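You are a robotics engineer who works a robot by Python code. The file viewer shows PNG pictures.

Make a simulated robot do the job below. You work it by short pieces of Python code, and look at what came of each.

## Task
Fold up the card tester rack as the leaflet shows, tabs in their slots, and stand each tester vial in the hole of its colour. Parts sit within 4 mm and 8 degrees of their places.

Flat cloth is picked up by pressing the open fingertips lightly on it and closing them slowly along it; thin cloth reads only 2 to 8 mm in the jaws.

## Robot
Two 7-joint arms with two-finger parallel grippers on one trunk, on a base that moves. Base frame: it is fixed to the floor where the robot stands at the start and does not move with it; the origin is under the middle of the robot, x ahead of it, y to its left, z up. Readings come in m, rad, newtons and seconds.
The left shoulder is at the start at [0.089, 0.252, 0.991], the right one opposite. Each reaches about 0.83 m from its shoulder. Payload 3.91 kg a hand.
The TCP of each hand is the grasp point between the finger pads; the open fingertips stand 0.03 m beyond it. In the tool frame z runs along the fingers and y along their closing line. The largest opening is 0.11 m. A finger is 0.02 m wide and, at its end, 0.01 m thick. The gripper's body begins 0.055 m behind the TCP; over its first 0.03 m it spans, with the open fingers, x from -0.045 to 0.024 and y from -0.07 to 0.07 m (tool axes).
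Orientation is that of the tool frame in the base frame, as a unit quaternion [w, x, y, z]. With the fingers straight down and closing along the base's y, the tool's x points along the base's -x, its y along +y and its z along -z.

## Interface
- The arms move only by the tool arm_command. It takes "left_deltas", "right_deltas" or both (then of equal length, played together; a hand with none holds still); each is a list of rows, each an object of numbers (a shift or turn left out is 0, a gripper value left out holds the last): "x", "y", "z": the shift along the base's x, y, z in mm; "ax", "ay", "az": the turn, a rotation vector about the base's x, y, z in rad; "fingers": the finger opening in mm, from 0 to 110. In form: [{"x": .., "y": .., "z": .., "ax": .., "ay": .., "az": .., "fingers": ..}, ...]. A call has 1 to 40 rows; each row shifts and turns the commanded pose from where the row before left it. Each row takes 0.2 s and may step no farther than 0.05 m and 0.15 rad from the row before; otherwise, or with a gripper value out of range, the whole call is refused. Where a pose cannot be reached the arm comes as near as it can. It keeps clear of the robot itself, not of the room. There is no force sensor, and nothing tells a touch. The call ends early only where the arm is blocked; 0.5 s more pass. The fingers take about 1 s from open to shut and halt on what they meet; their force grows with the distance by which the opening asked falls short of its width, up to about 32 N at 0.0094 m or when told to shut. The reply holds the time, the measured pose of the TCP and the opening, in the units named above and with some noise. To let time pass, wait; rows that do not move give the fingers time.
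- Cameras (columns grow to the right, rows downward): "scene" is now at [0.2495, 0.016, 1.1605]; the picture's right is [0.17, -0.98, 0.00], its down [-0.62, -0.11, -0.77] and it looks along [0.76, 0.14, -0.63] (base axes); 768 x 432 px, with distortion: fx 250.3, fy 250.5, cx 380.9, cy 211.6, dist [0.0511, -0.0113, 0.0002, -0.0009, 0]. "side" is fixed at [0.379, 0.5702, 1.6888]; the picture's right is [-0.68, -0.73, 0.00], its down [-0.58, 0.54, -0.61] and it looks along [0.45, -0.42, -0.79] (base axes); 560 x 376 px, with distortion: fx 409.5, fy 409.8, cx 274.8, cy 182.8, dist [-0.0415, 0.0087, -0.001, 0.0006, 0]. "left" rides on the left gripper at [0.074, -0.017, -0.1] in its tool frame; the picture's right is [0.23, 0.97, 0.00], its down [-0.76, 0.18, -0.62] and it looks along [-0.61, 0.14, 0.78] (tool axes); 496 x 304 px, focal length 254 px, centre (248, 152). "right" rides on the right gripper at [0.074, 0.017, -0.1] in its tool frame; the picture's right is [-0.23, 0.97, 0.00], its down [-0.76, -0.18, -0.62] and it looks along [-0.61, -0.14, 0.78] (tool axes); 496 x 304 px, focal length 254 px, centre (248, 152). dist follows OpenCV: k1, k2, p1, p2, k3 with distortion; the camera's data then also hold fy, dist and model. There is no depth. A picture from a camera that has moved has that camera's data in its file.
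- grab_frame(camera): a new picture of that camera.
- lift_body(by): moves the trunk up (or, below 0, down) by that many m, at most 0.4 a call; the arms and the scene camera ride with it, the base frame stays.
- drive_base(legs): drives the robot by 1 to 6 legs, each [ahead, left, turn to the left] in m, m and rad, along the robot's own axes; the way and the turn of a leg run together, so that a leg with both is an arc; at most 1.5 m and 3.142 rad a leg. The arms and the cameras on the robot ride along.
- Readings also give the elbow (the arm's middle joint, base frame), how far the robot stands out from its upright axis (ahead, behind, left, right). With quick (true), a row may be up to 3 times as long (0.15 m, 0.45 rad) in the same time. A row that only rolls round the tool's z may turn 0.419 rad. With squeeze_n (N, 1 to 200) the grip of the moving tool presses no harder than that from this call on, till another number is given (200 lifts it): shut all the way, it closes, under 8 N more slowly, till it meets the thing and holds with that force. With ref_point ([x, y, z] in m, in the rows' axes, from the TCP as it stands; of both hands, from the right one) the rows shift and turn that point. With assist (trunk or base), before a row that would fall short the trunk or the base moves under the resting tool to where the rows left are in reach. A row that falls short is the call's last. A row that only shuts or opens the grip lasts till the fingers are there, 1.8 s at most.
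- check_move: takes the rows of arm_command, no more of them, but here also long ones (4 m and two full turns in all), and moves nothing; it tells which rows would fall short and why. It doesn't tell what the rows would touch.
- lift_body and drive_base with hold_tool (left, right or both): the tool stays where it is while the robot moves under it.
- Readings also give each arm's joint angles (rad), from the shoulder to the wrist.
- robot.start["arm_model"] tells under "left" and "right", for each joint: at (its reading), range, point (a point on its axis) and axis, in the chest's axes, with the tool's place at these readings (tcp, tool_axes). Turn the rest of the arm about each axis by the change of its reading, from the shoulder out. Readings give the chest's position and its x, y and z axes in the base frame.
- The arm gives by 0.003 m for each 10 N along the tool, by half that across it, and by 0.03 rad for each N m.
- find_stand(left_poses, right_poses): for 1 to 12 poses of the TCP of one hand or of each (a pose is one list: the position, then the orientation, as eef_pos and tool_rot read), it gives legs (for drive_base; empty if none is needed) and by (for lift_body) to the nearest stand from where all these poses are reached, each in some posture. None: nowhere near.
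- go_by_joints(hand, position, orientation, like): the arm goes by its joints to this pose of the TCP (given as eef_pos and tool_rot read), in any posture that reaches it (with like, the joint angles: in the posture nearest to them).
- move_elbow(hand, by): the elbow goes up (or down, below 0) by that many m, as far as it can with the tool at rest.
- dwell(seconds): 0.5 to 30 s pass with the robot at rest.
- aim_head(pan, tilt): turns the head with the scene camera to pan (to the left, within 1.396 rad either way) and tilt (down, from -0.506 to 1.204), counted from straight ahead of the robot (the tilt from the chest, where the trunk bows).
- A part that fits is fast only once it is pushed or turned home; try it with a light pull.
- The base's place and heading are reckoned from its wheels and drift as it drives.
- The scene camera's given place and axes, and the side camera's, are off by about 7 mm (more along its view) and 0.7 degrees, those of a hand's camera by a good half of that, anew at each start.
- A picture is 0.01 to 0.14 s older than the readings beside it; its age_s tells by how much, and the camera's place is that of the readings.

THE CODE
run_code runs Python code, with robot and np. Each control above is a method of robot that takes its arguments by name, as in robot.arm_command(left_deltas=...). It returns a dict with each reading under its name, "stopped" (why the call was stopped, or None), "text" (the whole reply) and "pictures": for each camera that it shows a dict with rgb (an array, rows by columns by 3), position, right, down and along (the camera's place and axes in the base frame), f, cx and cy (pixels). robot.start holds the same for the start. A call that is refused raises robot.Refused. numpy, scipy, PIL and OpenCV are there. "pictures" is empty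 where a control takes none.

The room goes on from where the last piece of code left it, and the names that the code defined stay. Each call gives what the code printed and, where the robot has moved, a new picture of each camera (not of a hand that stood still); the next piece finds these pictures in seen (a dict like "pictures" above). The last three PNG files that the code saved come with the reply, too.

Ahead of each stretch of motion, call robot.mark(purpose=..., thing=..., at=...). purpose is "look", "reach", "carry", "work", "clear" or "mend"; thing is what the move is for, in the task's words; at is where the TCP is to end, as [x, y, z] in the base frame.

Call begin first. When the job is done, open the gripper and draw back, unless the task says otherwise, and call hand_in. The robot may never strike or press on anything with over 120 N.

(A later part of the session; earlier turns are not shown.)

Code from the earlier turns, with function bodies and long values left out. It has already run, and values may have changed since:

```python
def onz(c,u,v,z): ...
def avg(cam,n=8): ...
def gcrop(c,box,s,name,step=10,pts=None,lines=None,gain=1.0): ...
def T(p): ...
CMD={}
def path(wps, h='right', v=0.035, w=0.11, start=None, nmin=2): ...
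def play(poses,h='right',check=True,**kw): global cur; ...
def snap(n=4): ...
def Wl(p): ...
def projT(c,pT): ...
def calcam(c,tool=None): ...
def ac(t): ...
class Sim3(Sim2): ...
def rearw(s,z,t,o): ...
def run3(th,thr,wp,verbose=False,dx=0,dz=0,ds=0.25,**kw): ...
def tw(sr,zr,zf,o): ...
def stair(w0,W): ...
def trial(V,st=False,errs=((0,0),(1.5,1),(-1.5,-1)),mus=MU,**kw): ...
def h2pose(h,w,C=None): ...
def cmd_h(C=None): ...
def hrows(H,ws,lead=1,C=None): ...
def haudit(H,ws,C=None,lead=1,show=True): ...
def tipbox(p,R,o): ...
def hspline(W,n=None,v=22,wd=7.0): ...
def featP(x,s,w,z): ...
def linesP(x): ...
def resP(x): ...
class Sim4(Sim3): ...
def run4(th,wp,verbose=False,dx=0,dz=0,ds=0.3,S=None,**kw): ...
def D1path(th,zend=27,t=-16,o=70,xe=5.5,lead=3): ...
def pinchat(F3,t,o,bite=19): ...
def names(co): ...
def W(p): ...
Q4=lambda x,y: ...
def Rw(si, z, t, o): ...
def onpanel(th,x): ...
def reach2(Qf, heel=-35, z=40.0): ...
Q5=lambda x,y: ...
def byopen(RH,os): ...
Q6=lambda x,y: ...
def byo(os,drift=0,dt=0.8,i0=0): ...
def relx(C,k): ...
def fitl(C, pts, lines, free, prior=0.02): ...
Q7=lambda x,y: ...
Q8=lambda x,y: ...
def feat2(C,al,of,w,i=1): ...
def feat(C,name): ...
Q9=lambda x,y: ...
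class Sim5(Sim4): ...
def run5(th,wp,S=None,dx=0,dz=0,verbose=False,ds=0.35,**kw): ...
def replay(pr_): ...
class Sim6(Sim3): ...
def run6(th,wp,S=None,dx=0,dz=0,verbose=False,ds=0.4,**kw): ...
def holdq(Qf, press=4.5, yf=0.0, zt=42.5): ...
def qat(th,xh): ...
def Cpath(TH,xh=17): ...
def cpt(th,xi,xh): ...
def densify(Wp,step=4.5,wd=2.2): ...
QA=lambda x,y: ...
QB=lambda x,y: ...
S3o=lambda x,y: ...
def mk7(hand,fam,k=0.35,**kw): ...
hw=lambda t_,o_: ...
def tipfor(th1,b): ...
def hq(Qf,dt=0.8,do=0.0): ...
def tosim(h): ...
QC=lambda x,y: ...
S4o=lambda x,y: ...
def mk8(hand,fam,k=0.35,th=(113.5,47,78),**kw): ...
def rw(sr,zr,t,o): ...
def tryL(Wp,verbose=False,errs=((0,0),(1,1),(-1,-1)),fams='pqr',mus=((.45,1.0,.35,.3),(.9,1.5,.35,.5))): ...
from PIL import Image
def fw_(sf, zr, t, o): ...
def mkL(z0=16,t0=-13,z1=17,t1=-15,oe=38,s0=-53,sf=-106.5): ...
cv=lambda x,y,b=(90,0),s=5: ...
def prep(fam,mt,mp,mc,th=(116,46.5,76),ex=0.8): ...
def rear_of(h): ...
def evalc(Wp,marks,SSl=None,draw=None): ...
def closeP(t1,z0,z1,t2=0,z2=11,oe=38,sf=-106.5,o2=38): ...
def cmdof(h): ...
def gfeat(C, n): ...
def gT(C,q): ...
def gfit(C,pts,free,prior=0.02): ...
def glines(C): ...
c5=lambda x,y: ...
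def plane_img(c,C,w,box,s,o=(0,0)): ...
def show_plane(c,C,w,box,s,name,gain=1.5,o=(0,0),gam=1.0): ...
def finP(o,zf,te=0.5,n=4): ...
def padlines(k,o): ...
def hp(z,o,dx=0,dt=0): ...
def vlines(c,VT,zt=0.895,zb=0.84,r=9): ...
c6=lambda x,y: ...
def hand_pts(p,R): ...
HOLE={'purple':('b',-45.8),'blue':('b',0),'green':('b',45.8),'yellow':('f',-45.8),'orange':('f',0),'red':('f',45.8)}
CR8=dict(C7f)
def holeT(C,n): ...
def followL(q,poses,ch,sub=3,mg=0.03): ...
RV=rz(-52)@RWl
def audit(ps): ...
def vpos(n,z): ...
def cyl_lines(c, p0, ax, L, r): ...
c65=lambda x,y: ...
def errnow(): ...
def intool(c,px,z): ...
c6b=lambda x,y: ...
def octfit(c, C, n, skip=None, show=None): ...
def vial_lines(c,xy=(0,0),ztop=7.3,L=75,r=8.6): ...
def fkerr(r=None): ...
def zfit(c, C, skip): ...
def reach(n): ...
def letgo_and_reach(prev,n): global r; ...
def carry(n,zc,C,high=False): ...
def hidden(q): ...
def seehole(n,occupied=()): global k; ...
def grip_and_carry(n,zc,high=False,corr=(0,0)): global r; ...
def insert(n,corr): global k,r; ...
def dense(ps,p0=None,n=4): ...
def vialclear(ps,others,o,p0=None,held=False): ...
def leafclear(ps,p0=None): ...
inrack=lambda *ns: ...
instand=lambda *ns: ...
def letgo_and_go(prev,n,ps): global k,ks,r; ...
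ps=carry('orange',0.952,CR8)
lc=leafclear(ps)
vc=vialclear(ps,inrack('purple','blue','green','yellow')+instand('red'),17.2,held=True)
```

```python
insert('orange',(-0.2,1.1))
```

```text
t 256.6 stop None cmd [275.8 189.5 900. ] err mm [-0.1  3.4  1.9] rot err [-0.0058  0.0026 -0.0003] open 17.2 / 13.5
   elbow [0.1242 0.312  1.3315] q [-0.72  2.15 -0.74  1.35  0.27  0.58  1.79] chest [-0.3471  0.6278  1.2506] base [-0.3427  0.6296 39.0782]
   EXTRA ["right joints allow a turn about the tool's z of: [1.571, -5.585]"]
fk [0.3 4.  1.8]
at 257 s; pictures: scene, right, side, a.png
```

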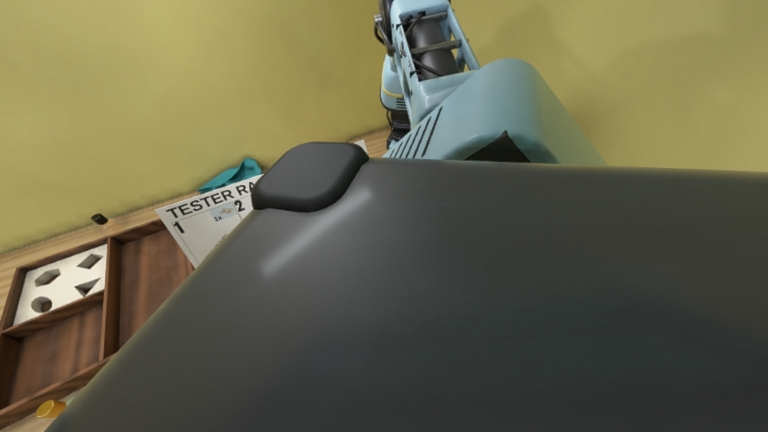

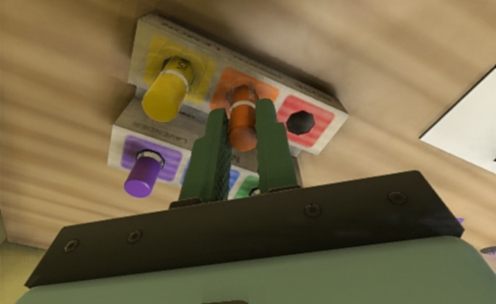

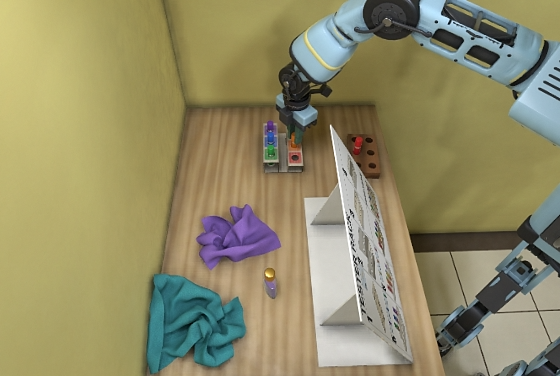

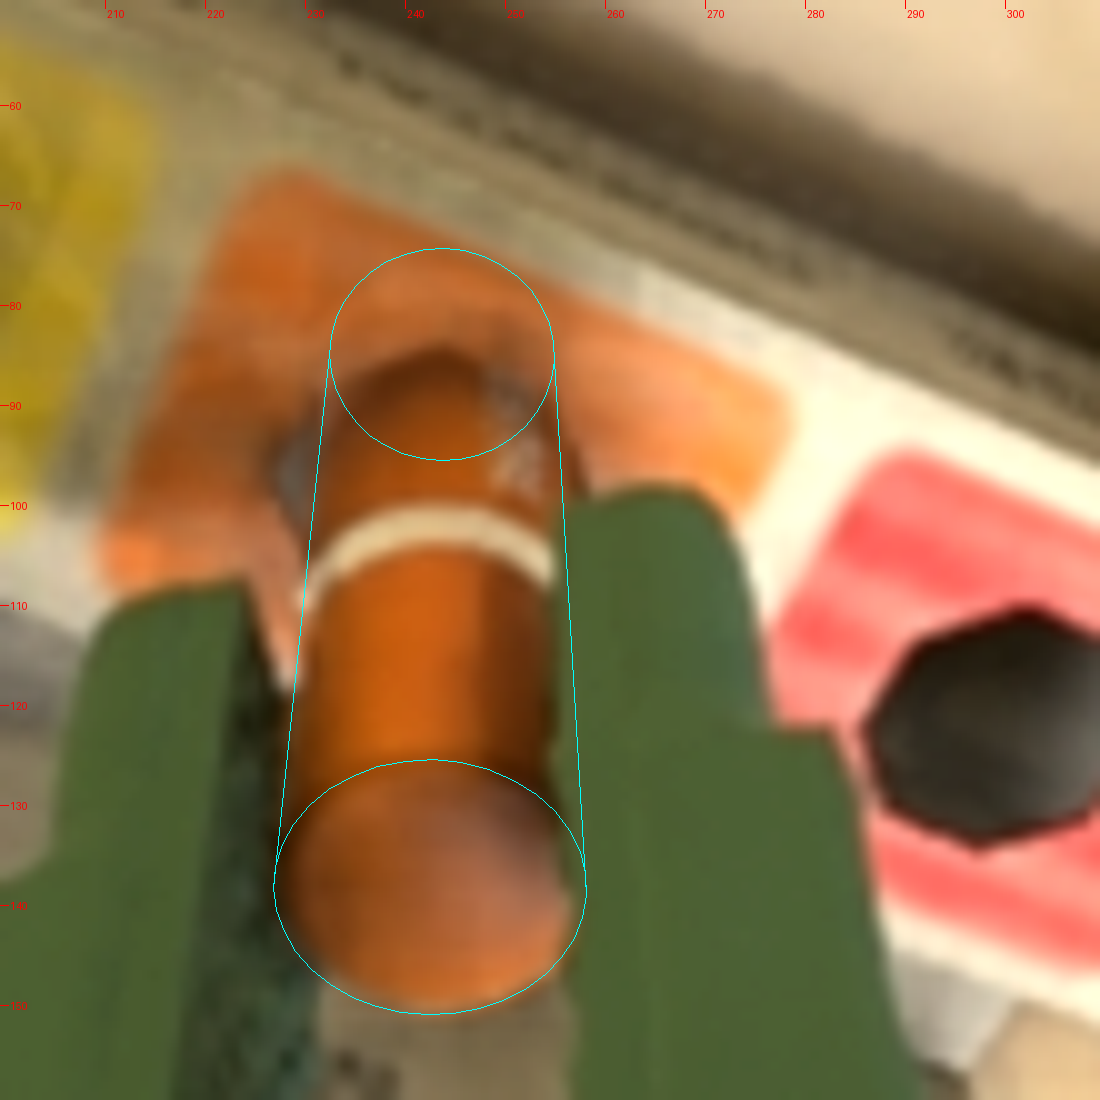

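```python
OG=np.array([0.0003,0.0041,0])
ps=reach('red'); audit(ps)
lc=leafclear(ps); vc=vialclear(ps,inrack('purple','blue','green','yellow','orange')+instand('red'),36); print('leaf',lc,'vials',vc)
assert lc>25 and vc>5
letgo_and_go('orange','red',ps)
```

```text
rows 9 arm 92 hand-leaf 63 qmin [-0.68  2.16 -1.23  1.36  0.27  0.11  1.5 ] qmax [-0.13  2.31 -0.78  2.06  0.31  0.62  1.78] step [0.13 0.07 0.11 0.16 0.01 0.11 0.06]
leaf 58.9 vials 6.7
t 257.1 stop None cmd [275.8 189.5 900. ] err mm [ 0.9  2.9 -0.4] rot err [-0.0058  0.0026 -0.0003] open 36.1 / 36.0
   elbow [0.1245 0.3104 1.3309] q [-0.73  2.15 -0.74  1.35  0.27  0.58  1.79] chest [-0.3469  0.627   1.2503] base [-0.3426  0.6295 39.0782]
   EXTRA ["right joints allow a turn about the tool's z of: [1.571, -5.585]"]
t 259.4 stop None cmd [103.  215.  905.8] err mm [-1.   4.5 -0.7] rot err [-0.008   0.0008 -0.0003] open 36.1 / 36.0
   elbow [0.0637 0.2633 1.3985] q [-0.17  2.17 -1.18  2.04  0.3   0.09  1.51] chest [-0.3473  0.627   1.2504] base [-0.3427  0.6296 39.0782]
   EXTRA ["right joints allow a turn about the tool's z of: [2.443, -5.934]"]
at 259 s; pictures: scene, right, side, a.png, b.png
```

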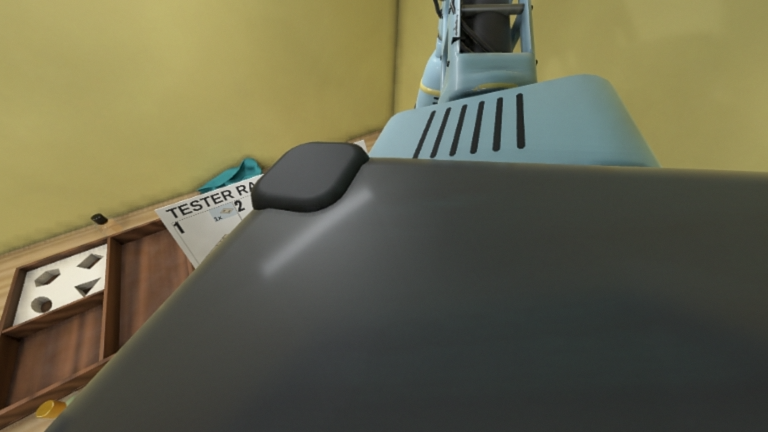

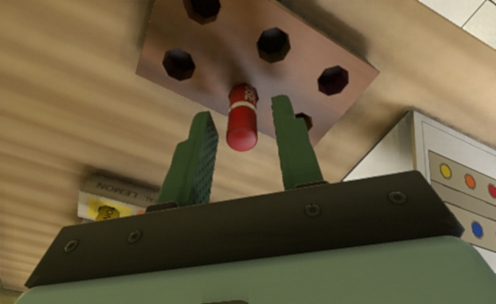

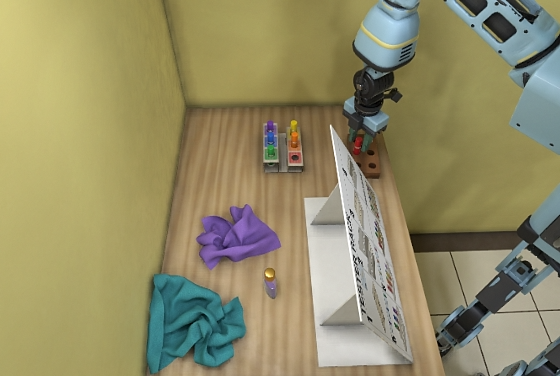

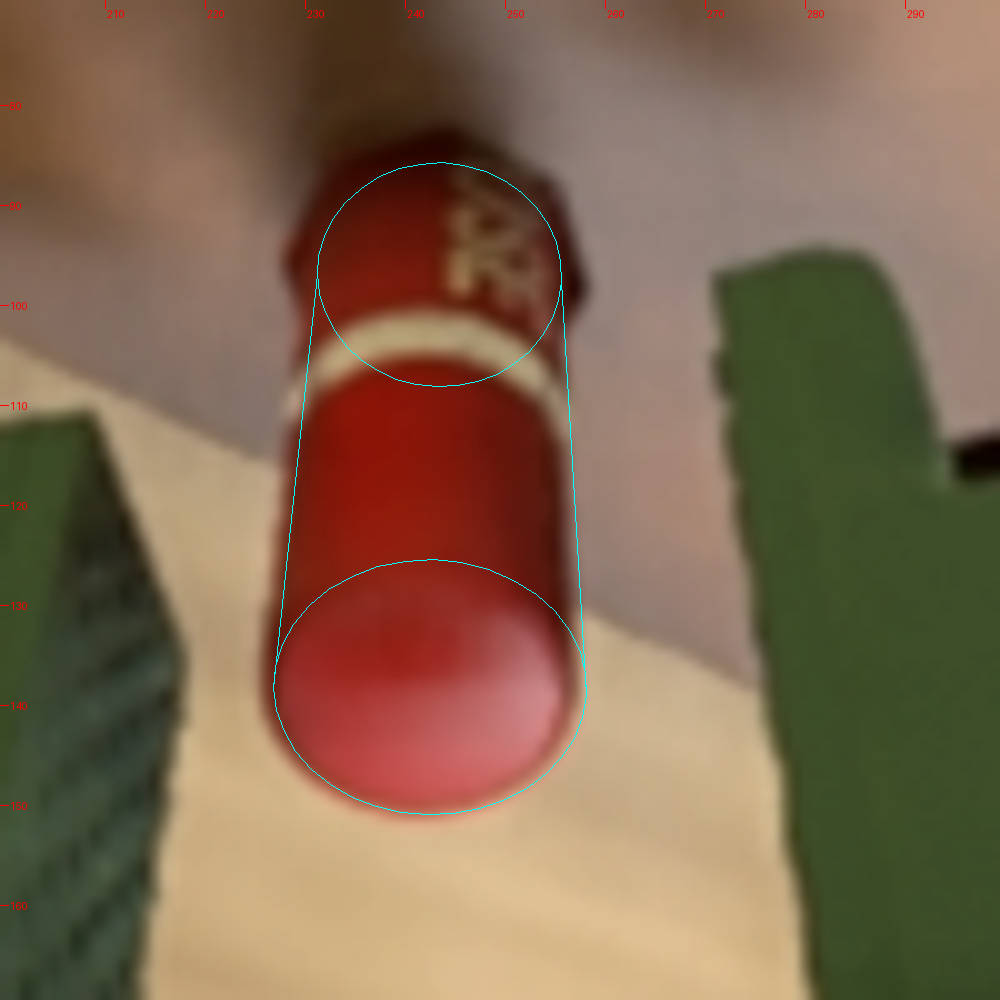

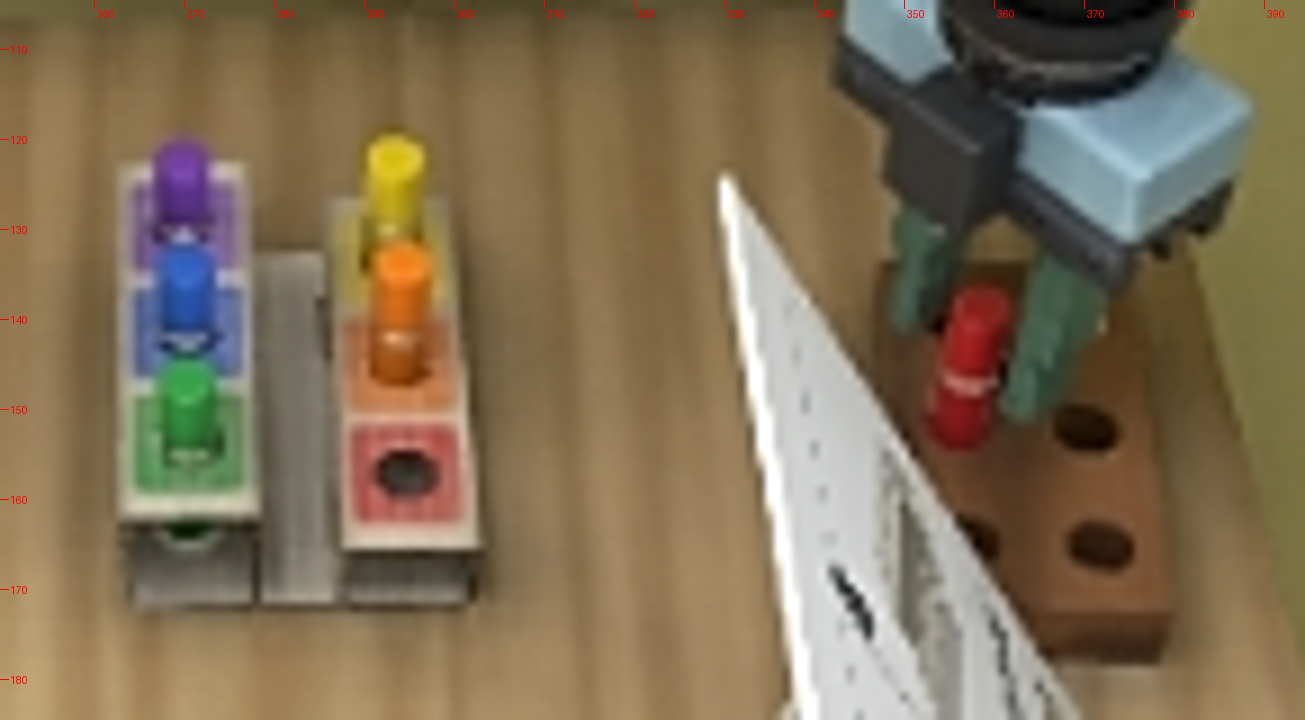

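```python
OP=np.array([0.0003,0.0028,0])
ps=carry('red',0.950,CR8); lc=leafclear(ps); vc=vialclear(ps,inrack('purple','blue','green','yellow','orange'),17.2,held=True); print('leaf',lc,'vials',vc)
assert lc>25 and vc>8
grip_and_carry('red',0.950,corr=(-0.3,-0.5))
seehole('red',('purple','blue','green','yellow','orange'))
```

```text
leaf 32.8 vials 20.7
t 260.8 stop None cmd [103.6 214.8 905.8] err mm [-0.2  3.6  0.7] rot err [-0.0024 -0.0038 -0.0003] open 16.8 / 13.5
   elbow [0.0588 0.2621 1.4001] q [-0.16  2.17 -1.19  2.04  0.3   0.09  1.5 ] chest [-0.3471  0.627   1.2504] base [-0.3426  0.6295 39.0782]
   EXTRA ["right joints allow a turn about the tool's z of: [2.443, -5.934]"]
rows 8 arm 73 hand-leaf 37 qmin [-0.65  2.21 -1.23  1.5   0.3   0.13  1.5 ] qmax [-0.13  2.33 -0.79  2.06  0.33  0.56  1.8 ] step [0.1  0.05 0.1  0.12 0.02 0.1  0.06]
[[104, 215, 920], [107, 215, 937], [143, 219, 947], [177, 223, 950], [212, 228, 950], [246, 231, 950], [266, 234, 941], [276, 235, 933]]
t 262.9 stop None cmd [275.8 235.  933.3] err mm [-1.7  4.3  0.3] rot err [ 0.0022  0.0018 -0.0003] open 16.8 / 13.5
   elbow [0.1217 0.3453 1.3656] q [-0.65  2.3  -0.78  1.5   0.31  0.56  1.83] chest [-0.3485  0.6271  1.2516] base [-0.3426  0.6295 39.0782]
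   EXTRA ["right joints allow a turn about the tool's z of: [1.571, -5.76]"]
at 263 s; pictures: scene, right, side, a.png
```

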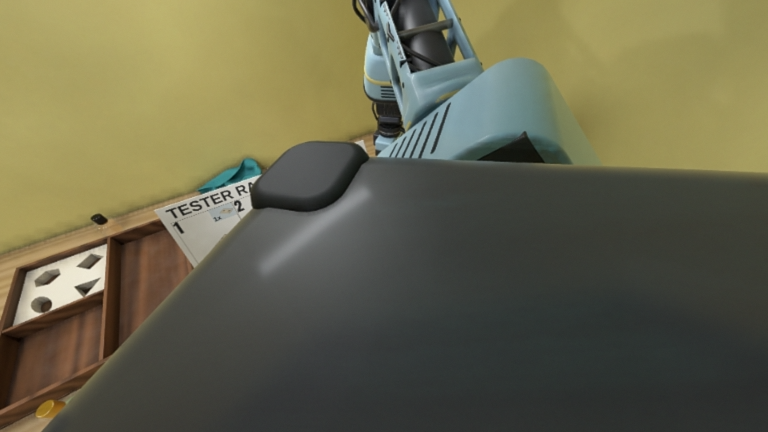

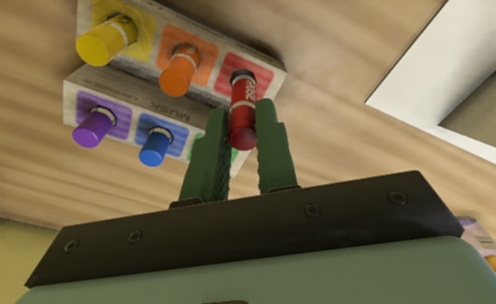

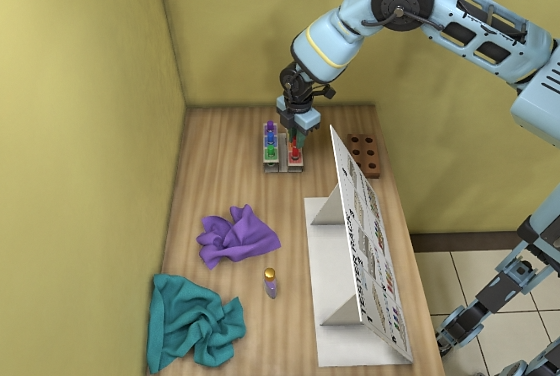

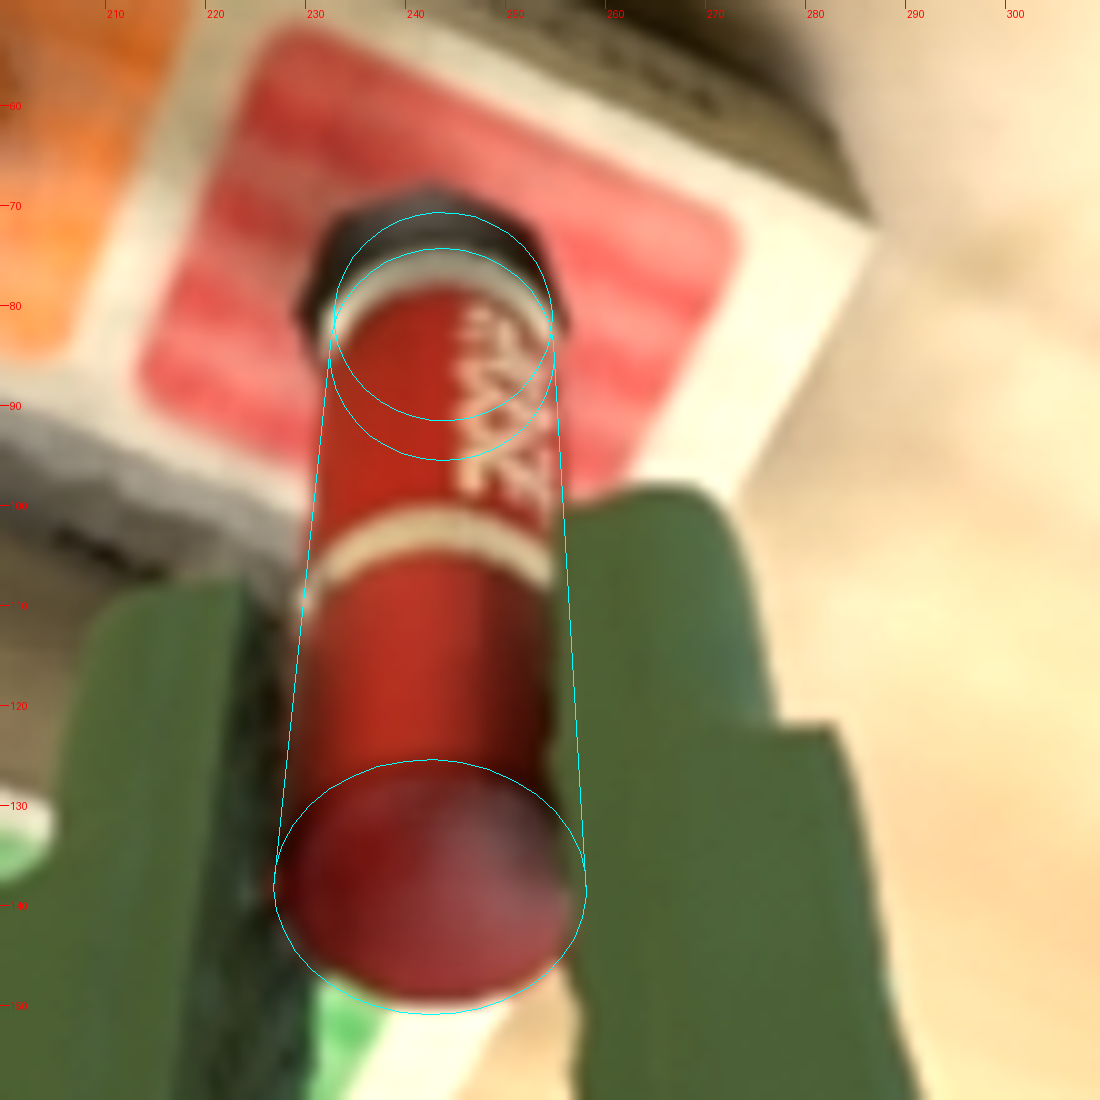

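```python
insert('red',(-0.1,-0.9))
```

```text
t 264.3 stop None cmd [276.4 234.3 900. ] err mm [-1.2  3.3  1.7] rot err [-0.0044 -0.0036 -0.0003] open 16.9 / 13.5
   elbow [0.1275 0.3393 1.3442] q [-0.75  2.24 -0.69  1.46  0.31  0.52  1.83] chest [-0.3488  0.6274  1.2516] base [-0.3427  0.6296 39.0782]
   EXTRA ["right joints allow a turn about the tool's z of: [1.571, -5.76]"]
fk [-0.8  5.   1.3]
at 264 s; pictures: scene, right, side, a.png
```

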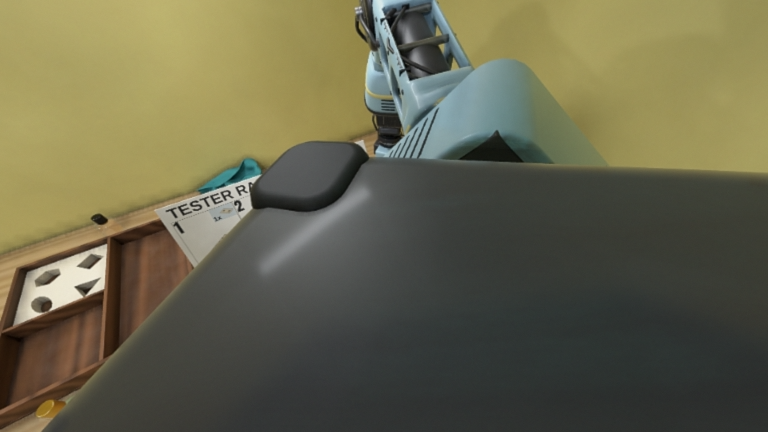

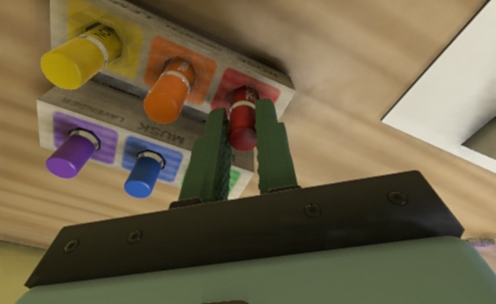

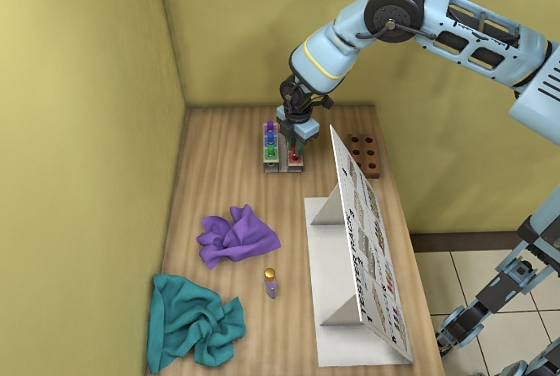

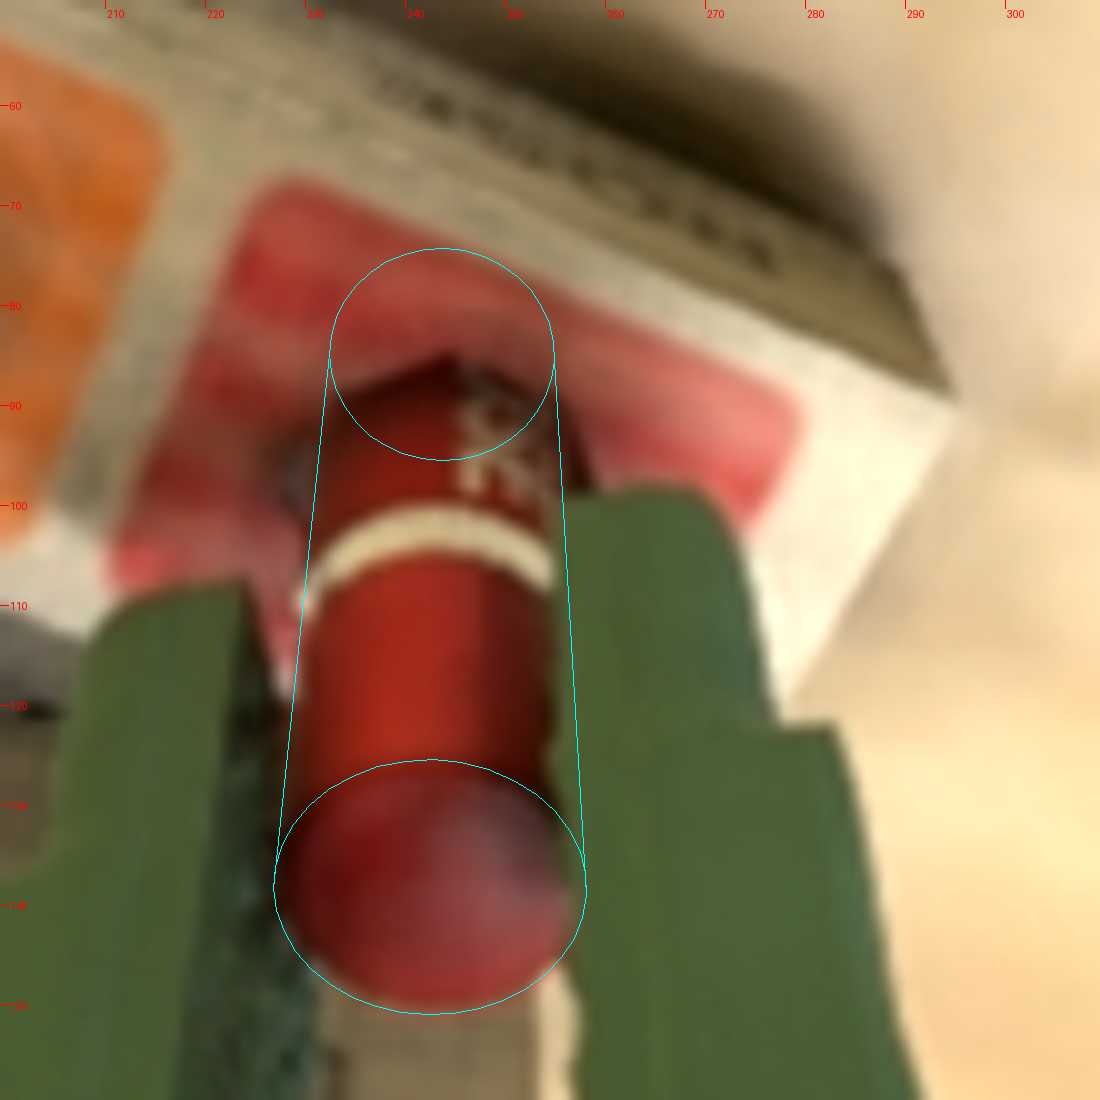

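```python
p0=CMD['right'][0]; pe=np.array([0.250,0.150,1.015])
ps=path([(np.r_[p0[:2],0.925],RV),(np.r_[p0[:2]+[-0.003,-0.012],0.958],RV),(pe,RV)],v=0.038); ps[3][2]=90.0
audit(ps); print(np.round([x[0]*1000 for x in ps],0).astype(int).tolist())
lc=leafclear(ps); vc=vialclear(ps,inrack(*HOLE),36); print('leaf',lc,'vials',vc); assert lc>25 and vc>5
robot.mark(purpose='clear',thing='red tester vial and the finished rack',at=Wl(pe))
r=play([[p0,RV,36.0]]+ps)
k=calcam(snap(10)); ks=avg('side',10)
VR={n:tuple(holeT(CR8,n)[:2]*1000) for n in HOLE}
gcrop(k,(130,10,390,215),5.5,'a.png',gain=1.2)
gcrop(k,(130,10,390,215),5.5,'b.png',gain=1.2,lines=[projT(k,l) for l in glines(CR8)]+vlines(k,VR,0.8926,0.8222,8.6))
gcrop(ks,(250,105,330,185),14,'c.png',gain=1.1)
```

```text
rows 6 arm 62 hand-leaf 66 qmin [-0.71  2.25 -1.12  1.46  0.29  0.54  1.68] qmax [-0.37  2.32 -0.73  1.5   0.31  0.75  1.82] step [0.1  0.04 0.11 0.03 0.01 0.06 0.05]
[[276, 234, 913], [276, 232, 939], [271, 214, 971], [262, 187, 997], [255, 163, 1010], [250, 150, 1015]]
leaf 64.6 vials 9.2
t 266.4 stop None cmd [ 250.  150. 1015.] err mm [-0.9  3.1 -1. ] rot err [ 0.0002  0.002  -0.0003] open 90.1 / 90.0
   elbow [0.0851 0.3096 1.4131] q [-0.36  2.3  -1.12  1.47  0.28  0.74  1.68] chest [-0.3483  0.6273  1.2515] base [-0.3426  0.6295 39.0782]
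   EXTRA ["right joints allow a turn about the tool's z of: [1.745, -5.585]"]
at 266 s; pictures: scene, right, side, a.png, b.png, c.png
```

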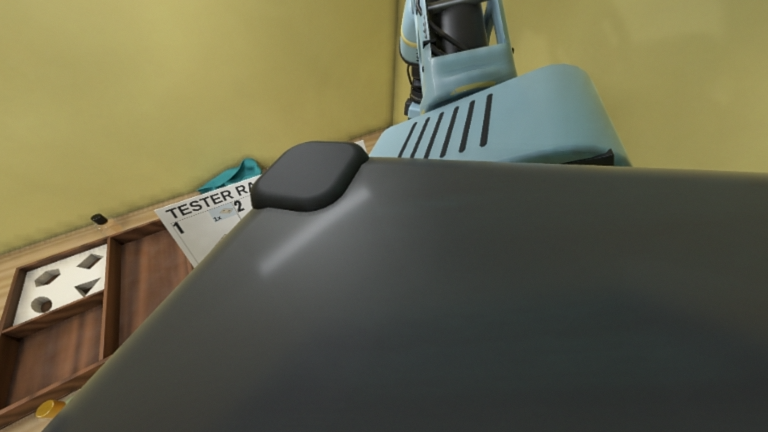

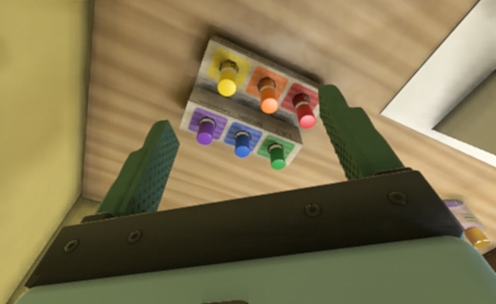

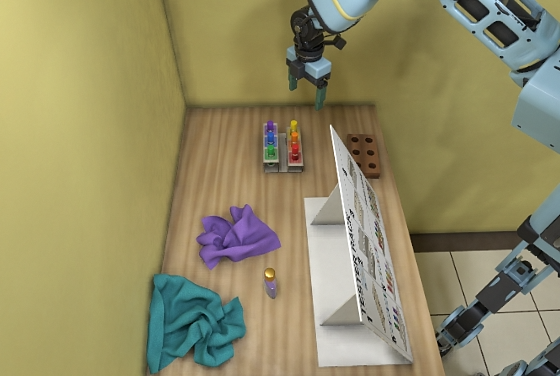

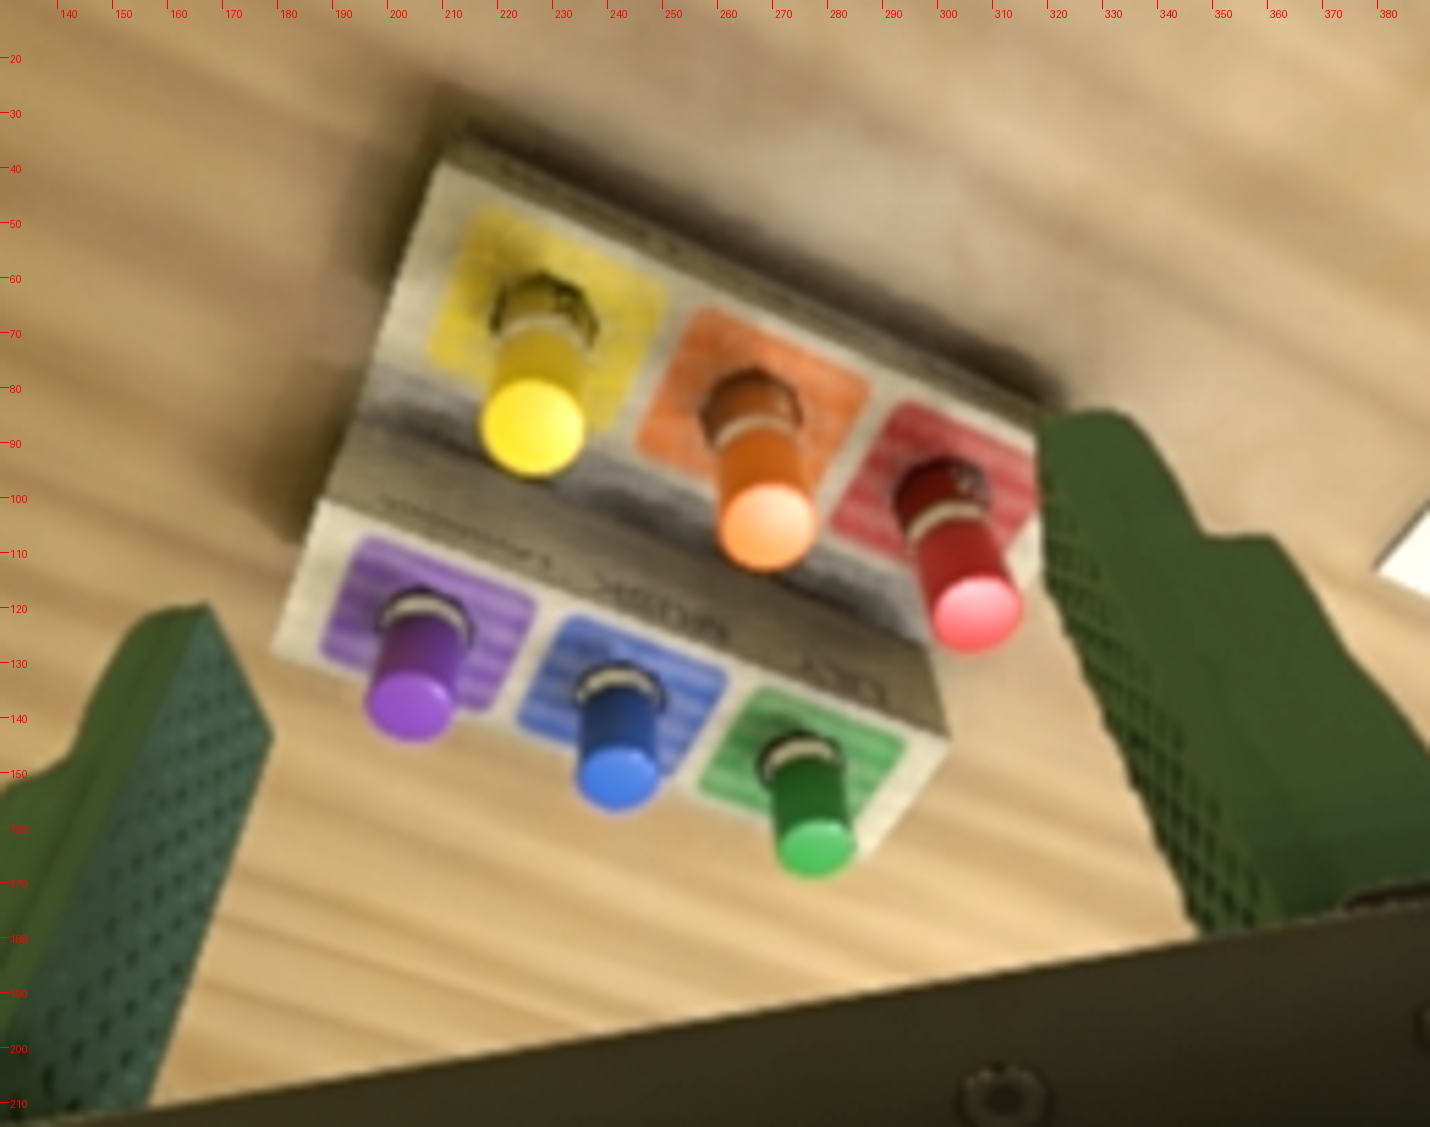

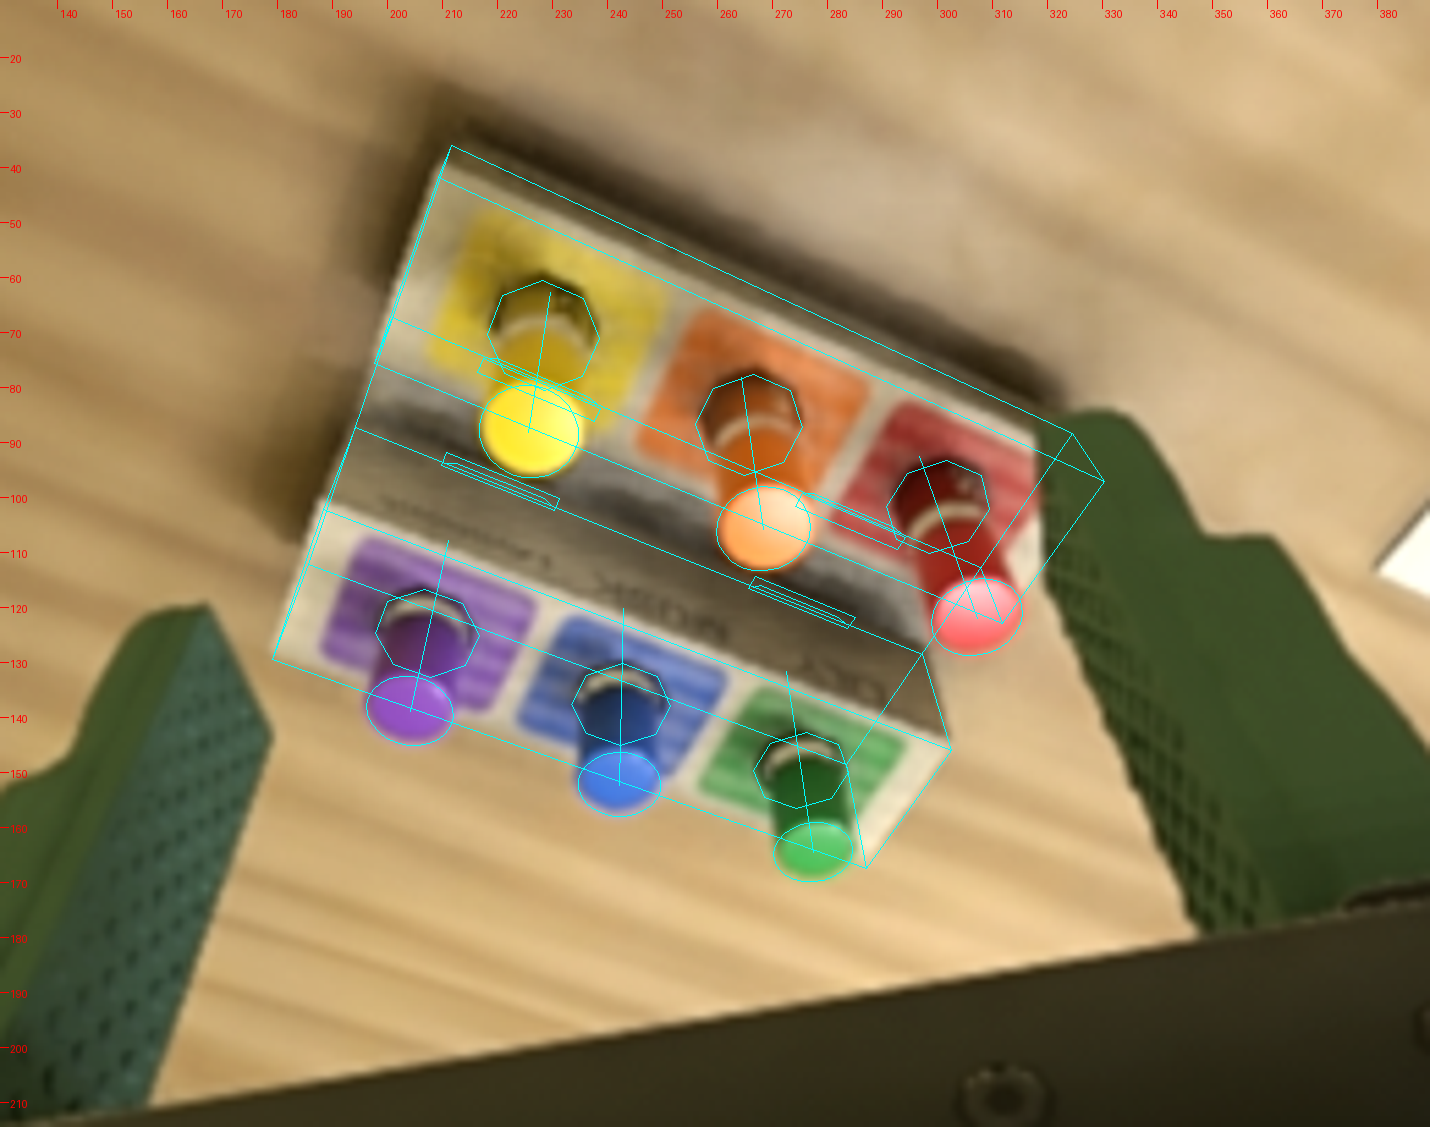

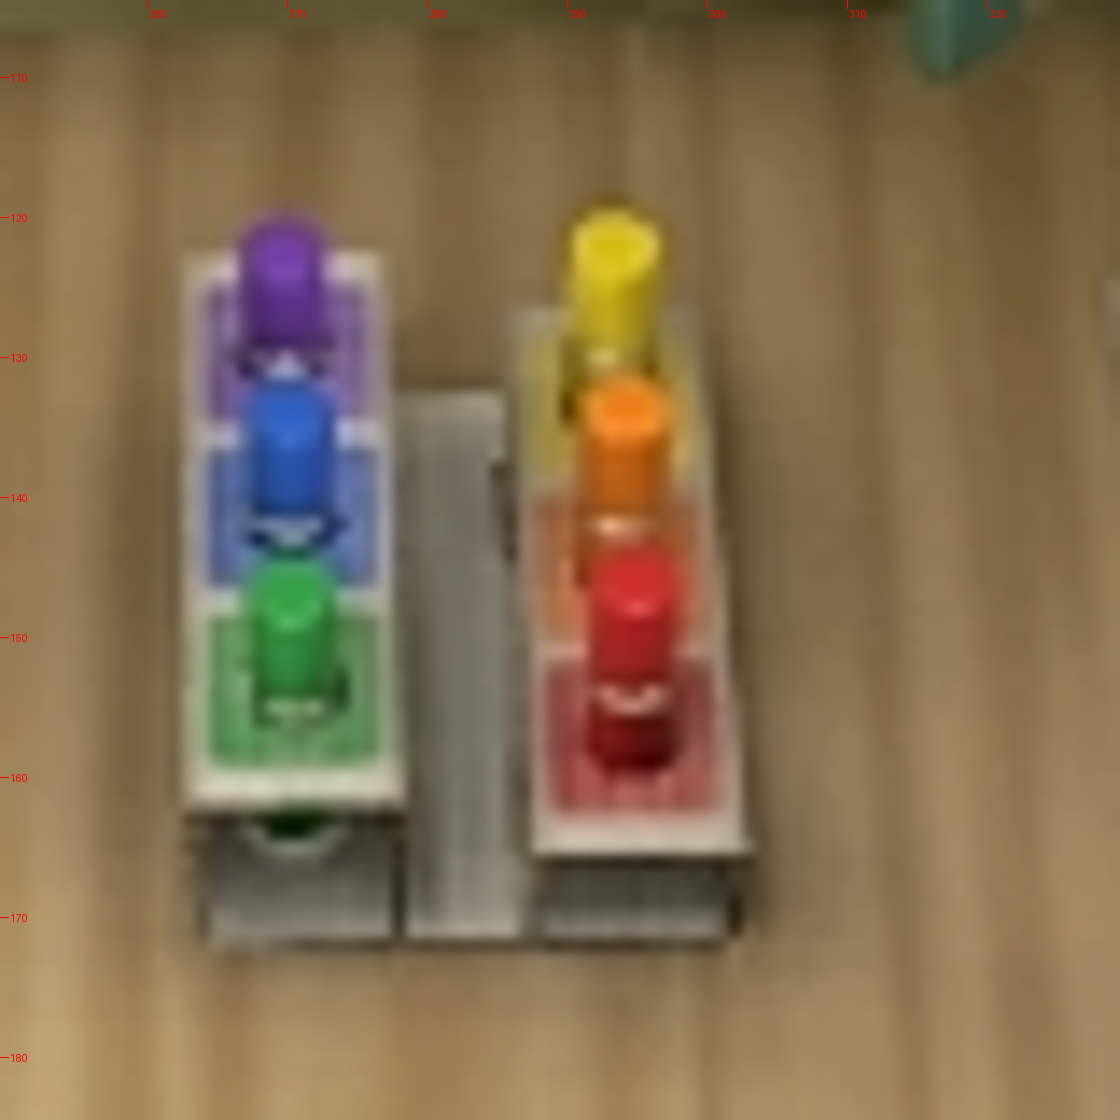

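```python
c55=lambda x,y:cv(x,y,(130,10),5.5)
tops={'yellow':(533,427),'orange':(767,527),'red':(977,613),'purple':(410,706),'blue':(617,778),'green':(815,848)}
dd=np.array([T(onz(k,*c55(*px),0.8923))[:2]*1000-holeT(CR8,n)[:2]*1000 for n,px in tops.items()])
for n,d_ in zip(tops,dd): print(n,'top off the hole axis (mm)',np.round(d_,1))
s0=robot.start['pictures']['side']['rgb']; s1=ks['rgb']
df=np.abs(s0.astype(float)*(s1.mean()/s0.mean())-s1).mean(2)
Image.fromarray(np.hstack([s0,s1])).resize((1680,564),Image.BICUBIC).save('a.png')
Image.fromarray(np.clip(df*4,0,255).astype(np.uint8)).resize((1120,752),Image.BICUBIC).save('b.png')
im=Image.fromarray(robot.start['pictures']['scene']['rgb']); im.resize((1536,864),Image.BICUBIC).save('c.png')
```

```text
yellow top off the hole axis (mm) [-1.1  0.3]
orange top off the hole axis (mm) [-0.6  0.4]
red top off the hole axis (mm) [-0.8 -0.5]
purple top off the hole axis (mm) [-1.1 -0.4]
blue top off the hole axis (mm) [-1.3 -1.2]
green top off the hole axis (mm) [-1.2 -0.1]
at 266 s; pictures: a.png, b.png, c.png
```

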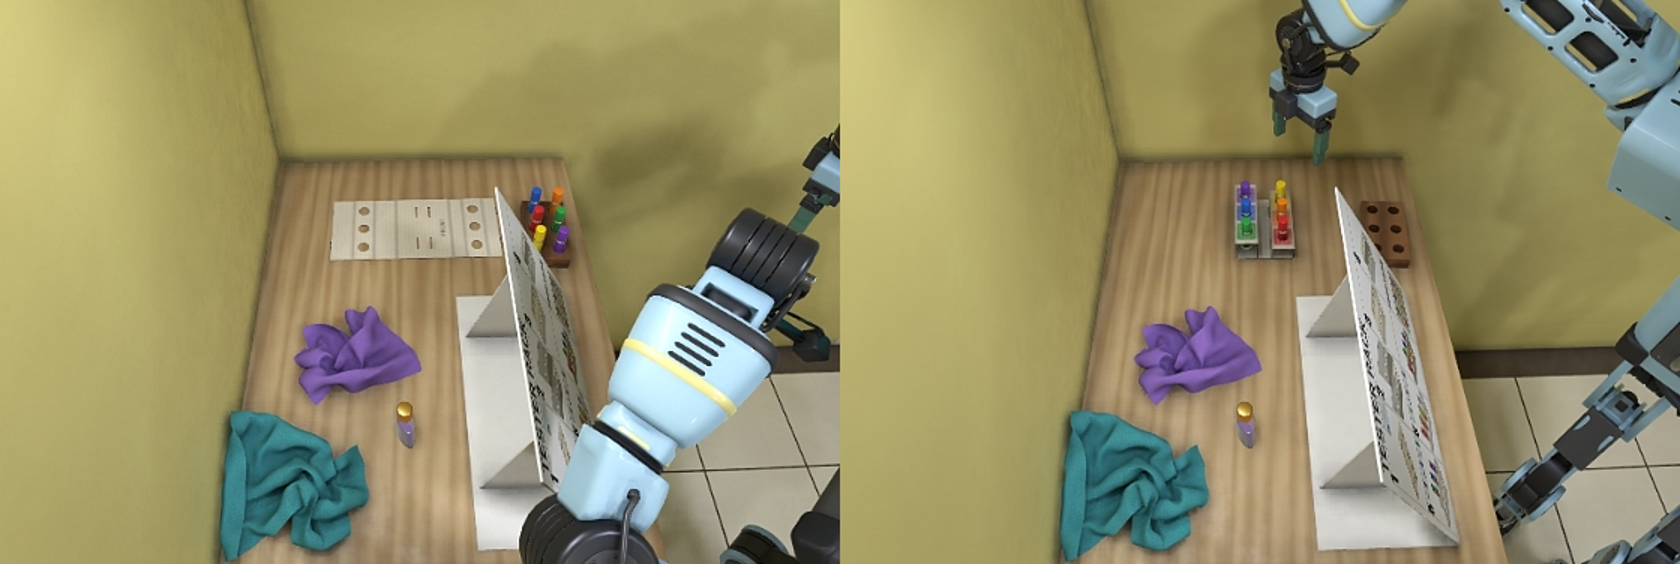

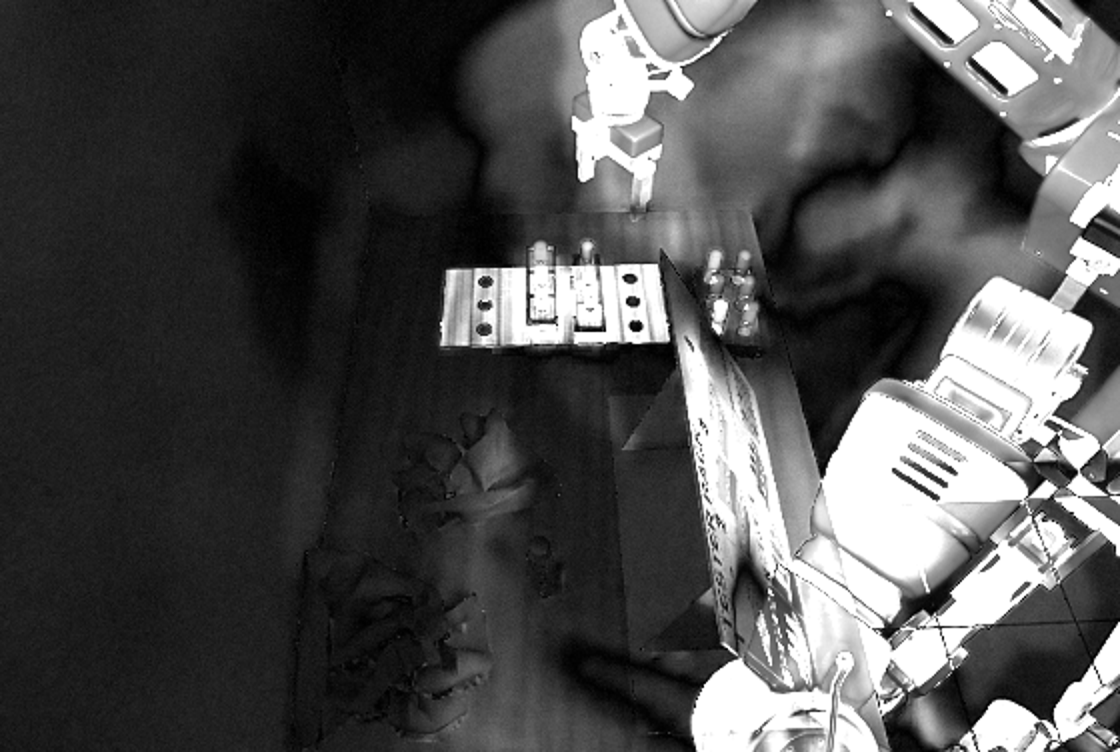

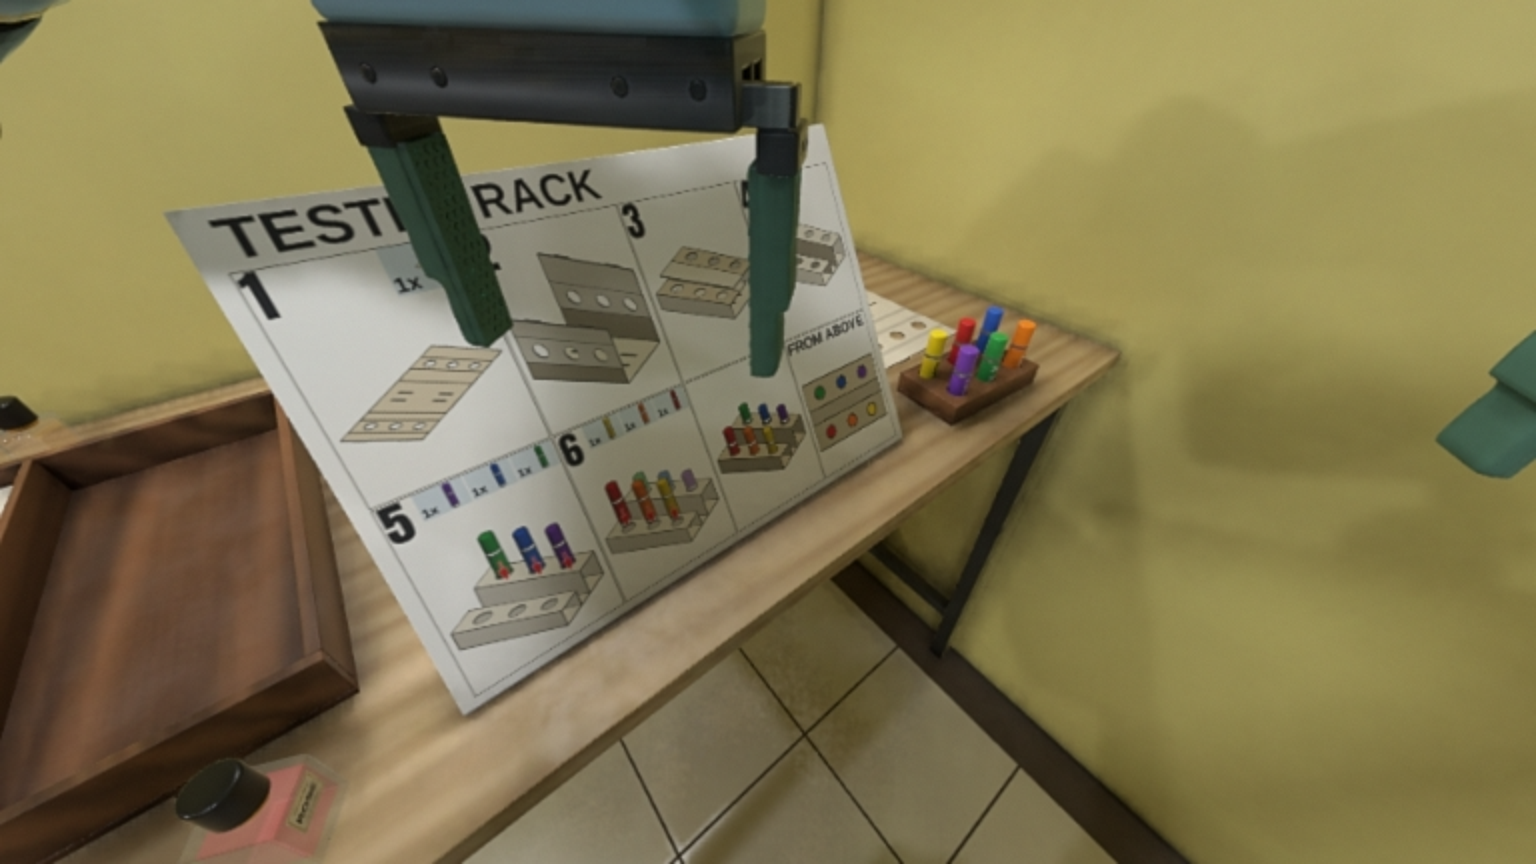

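Request:
hand_in()

```text
Handed in.
```

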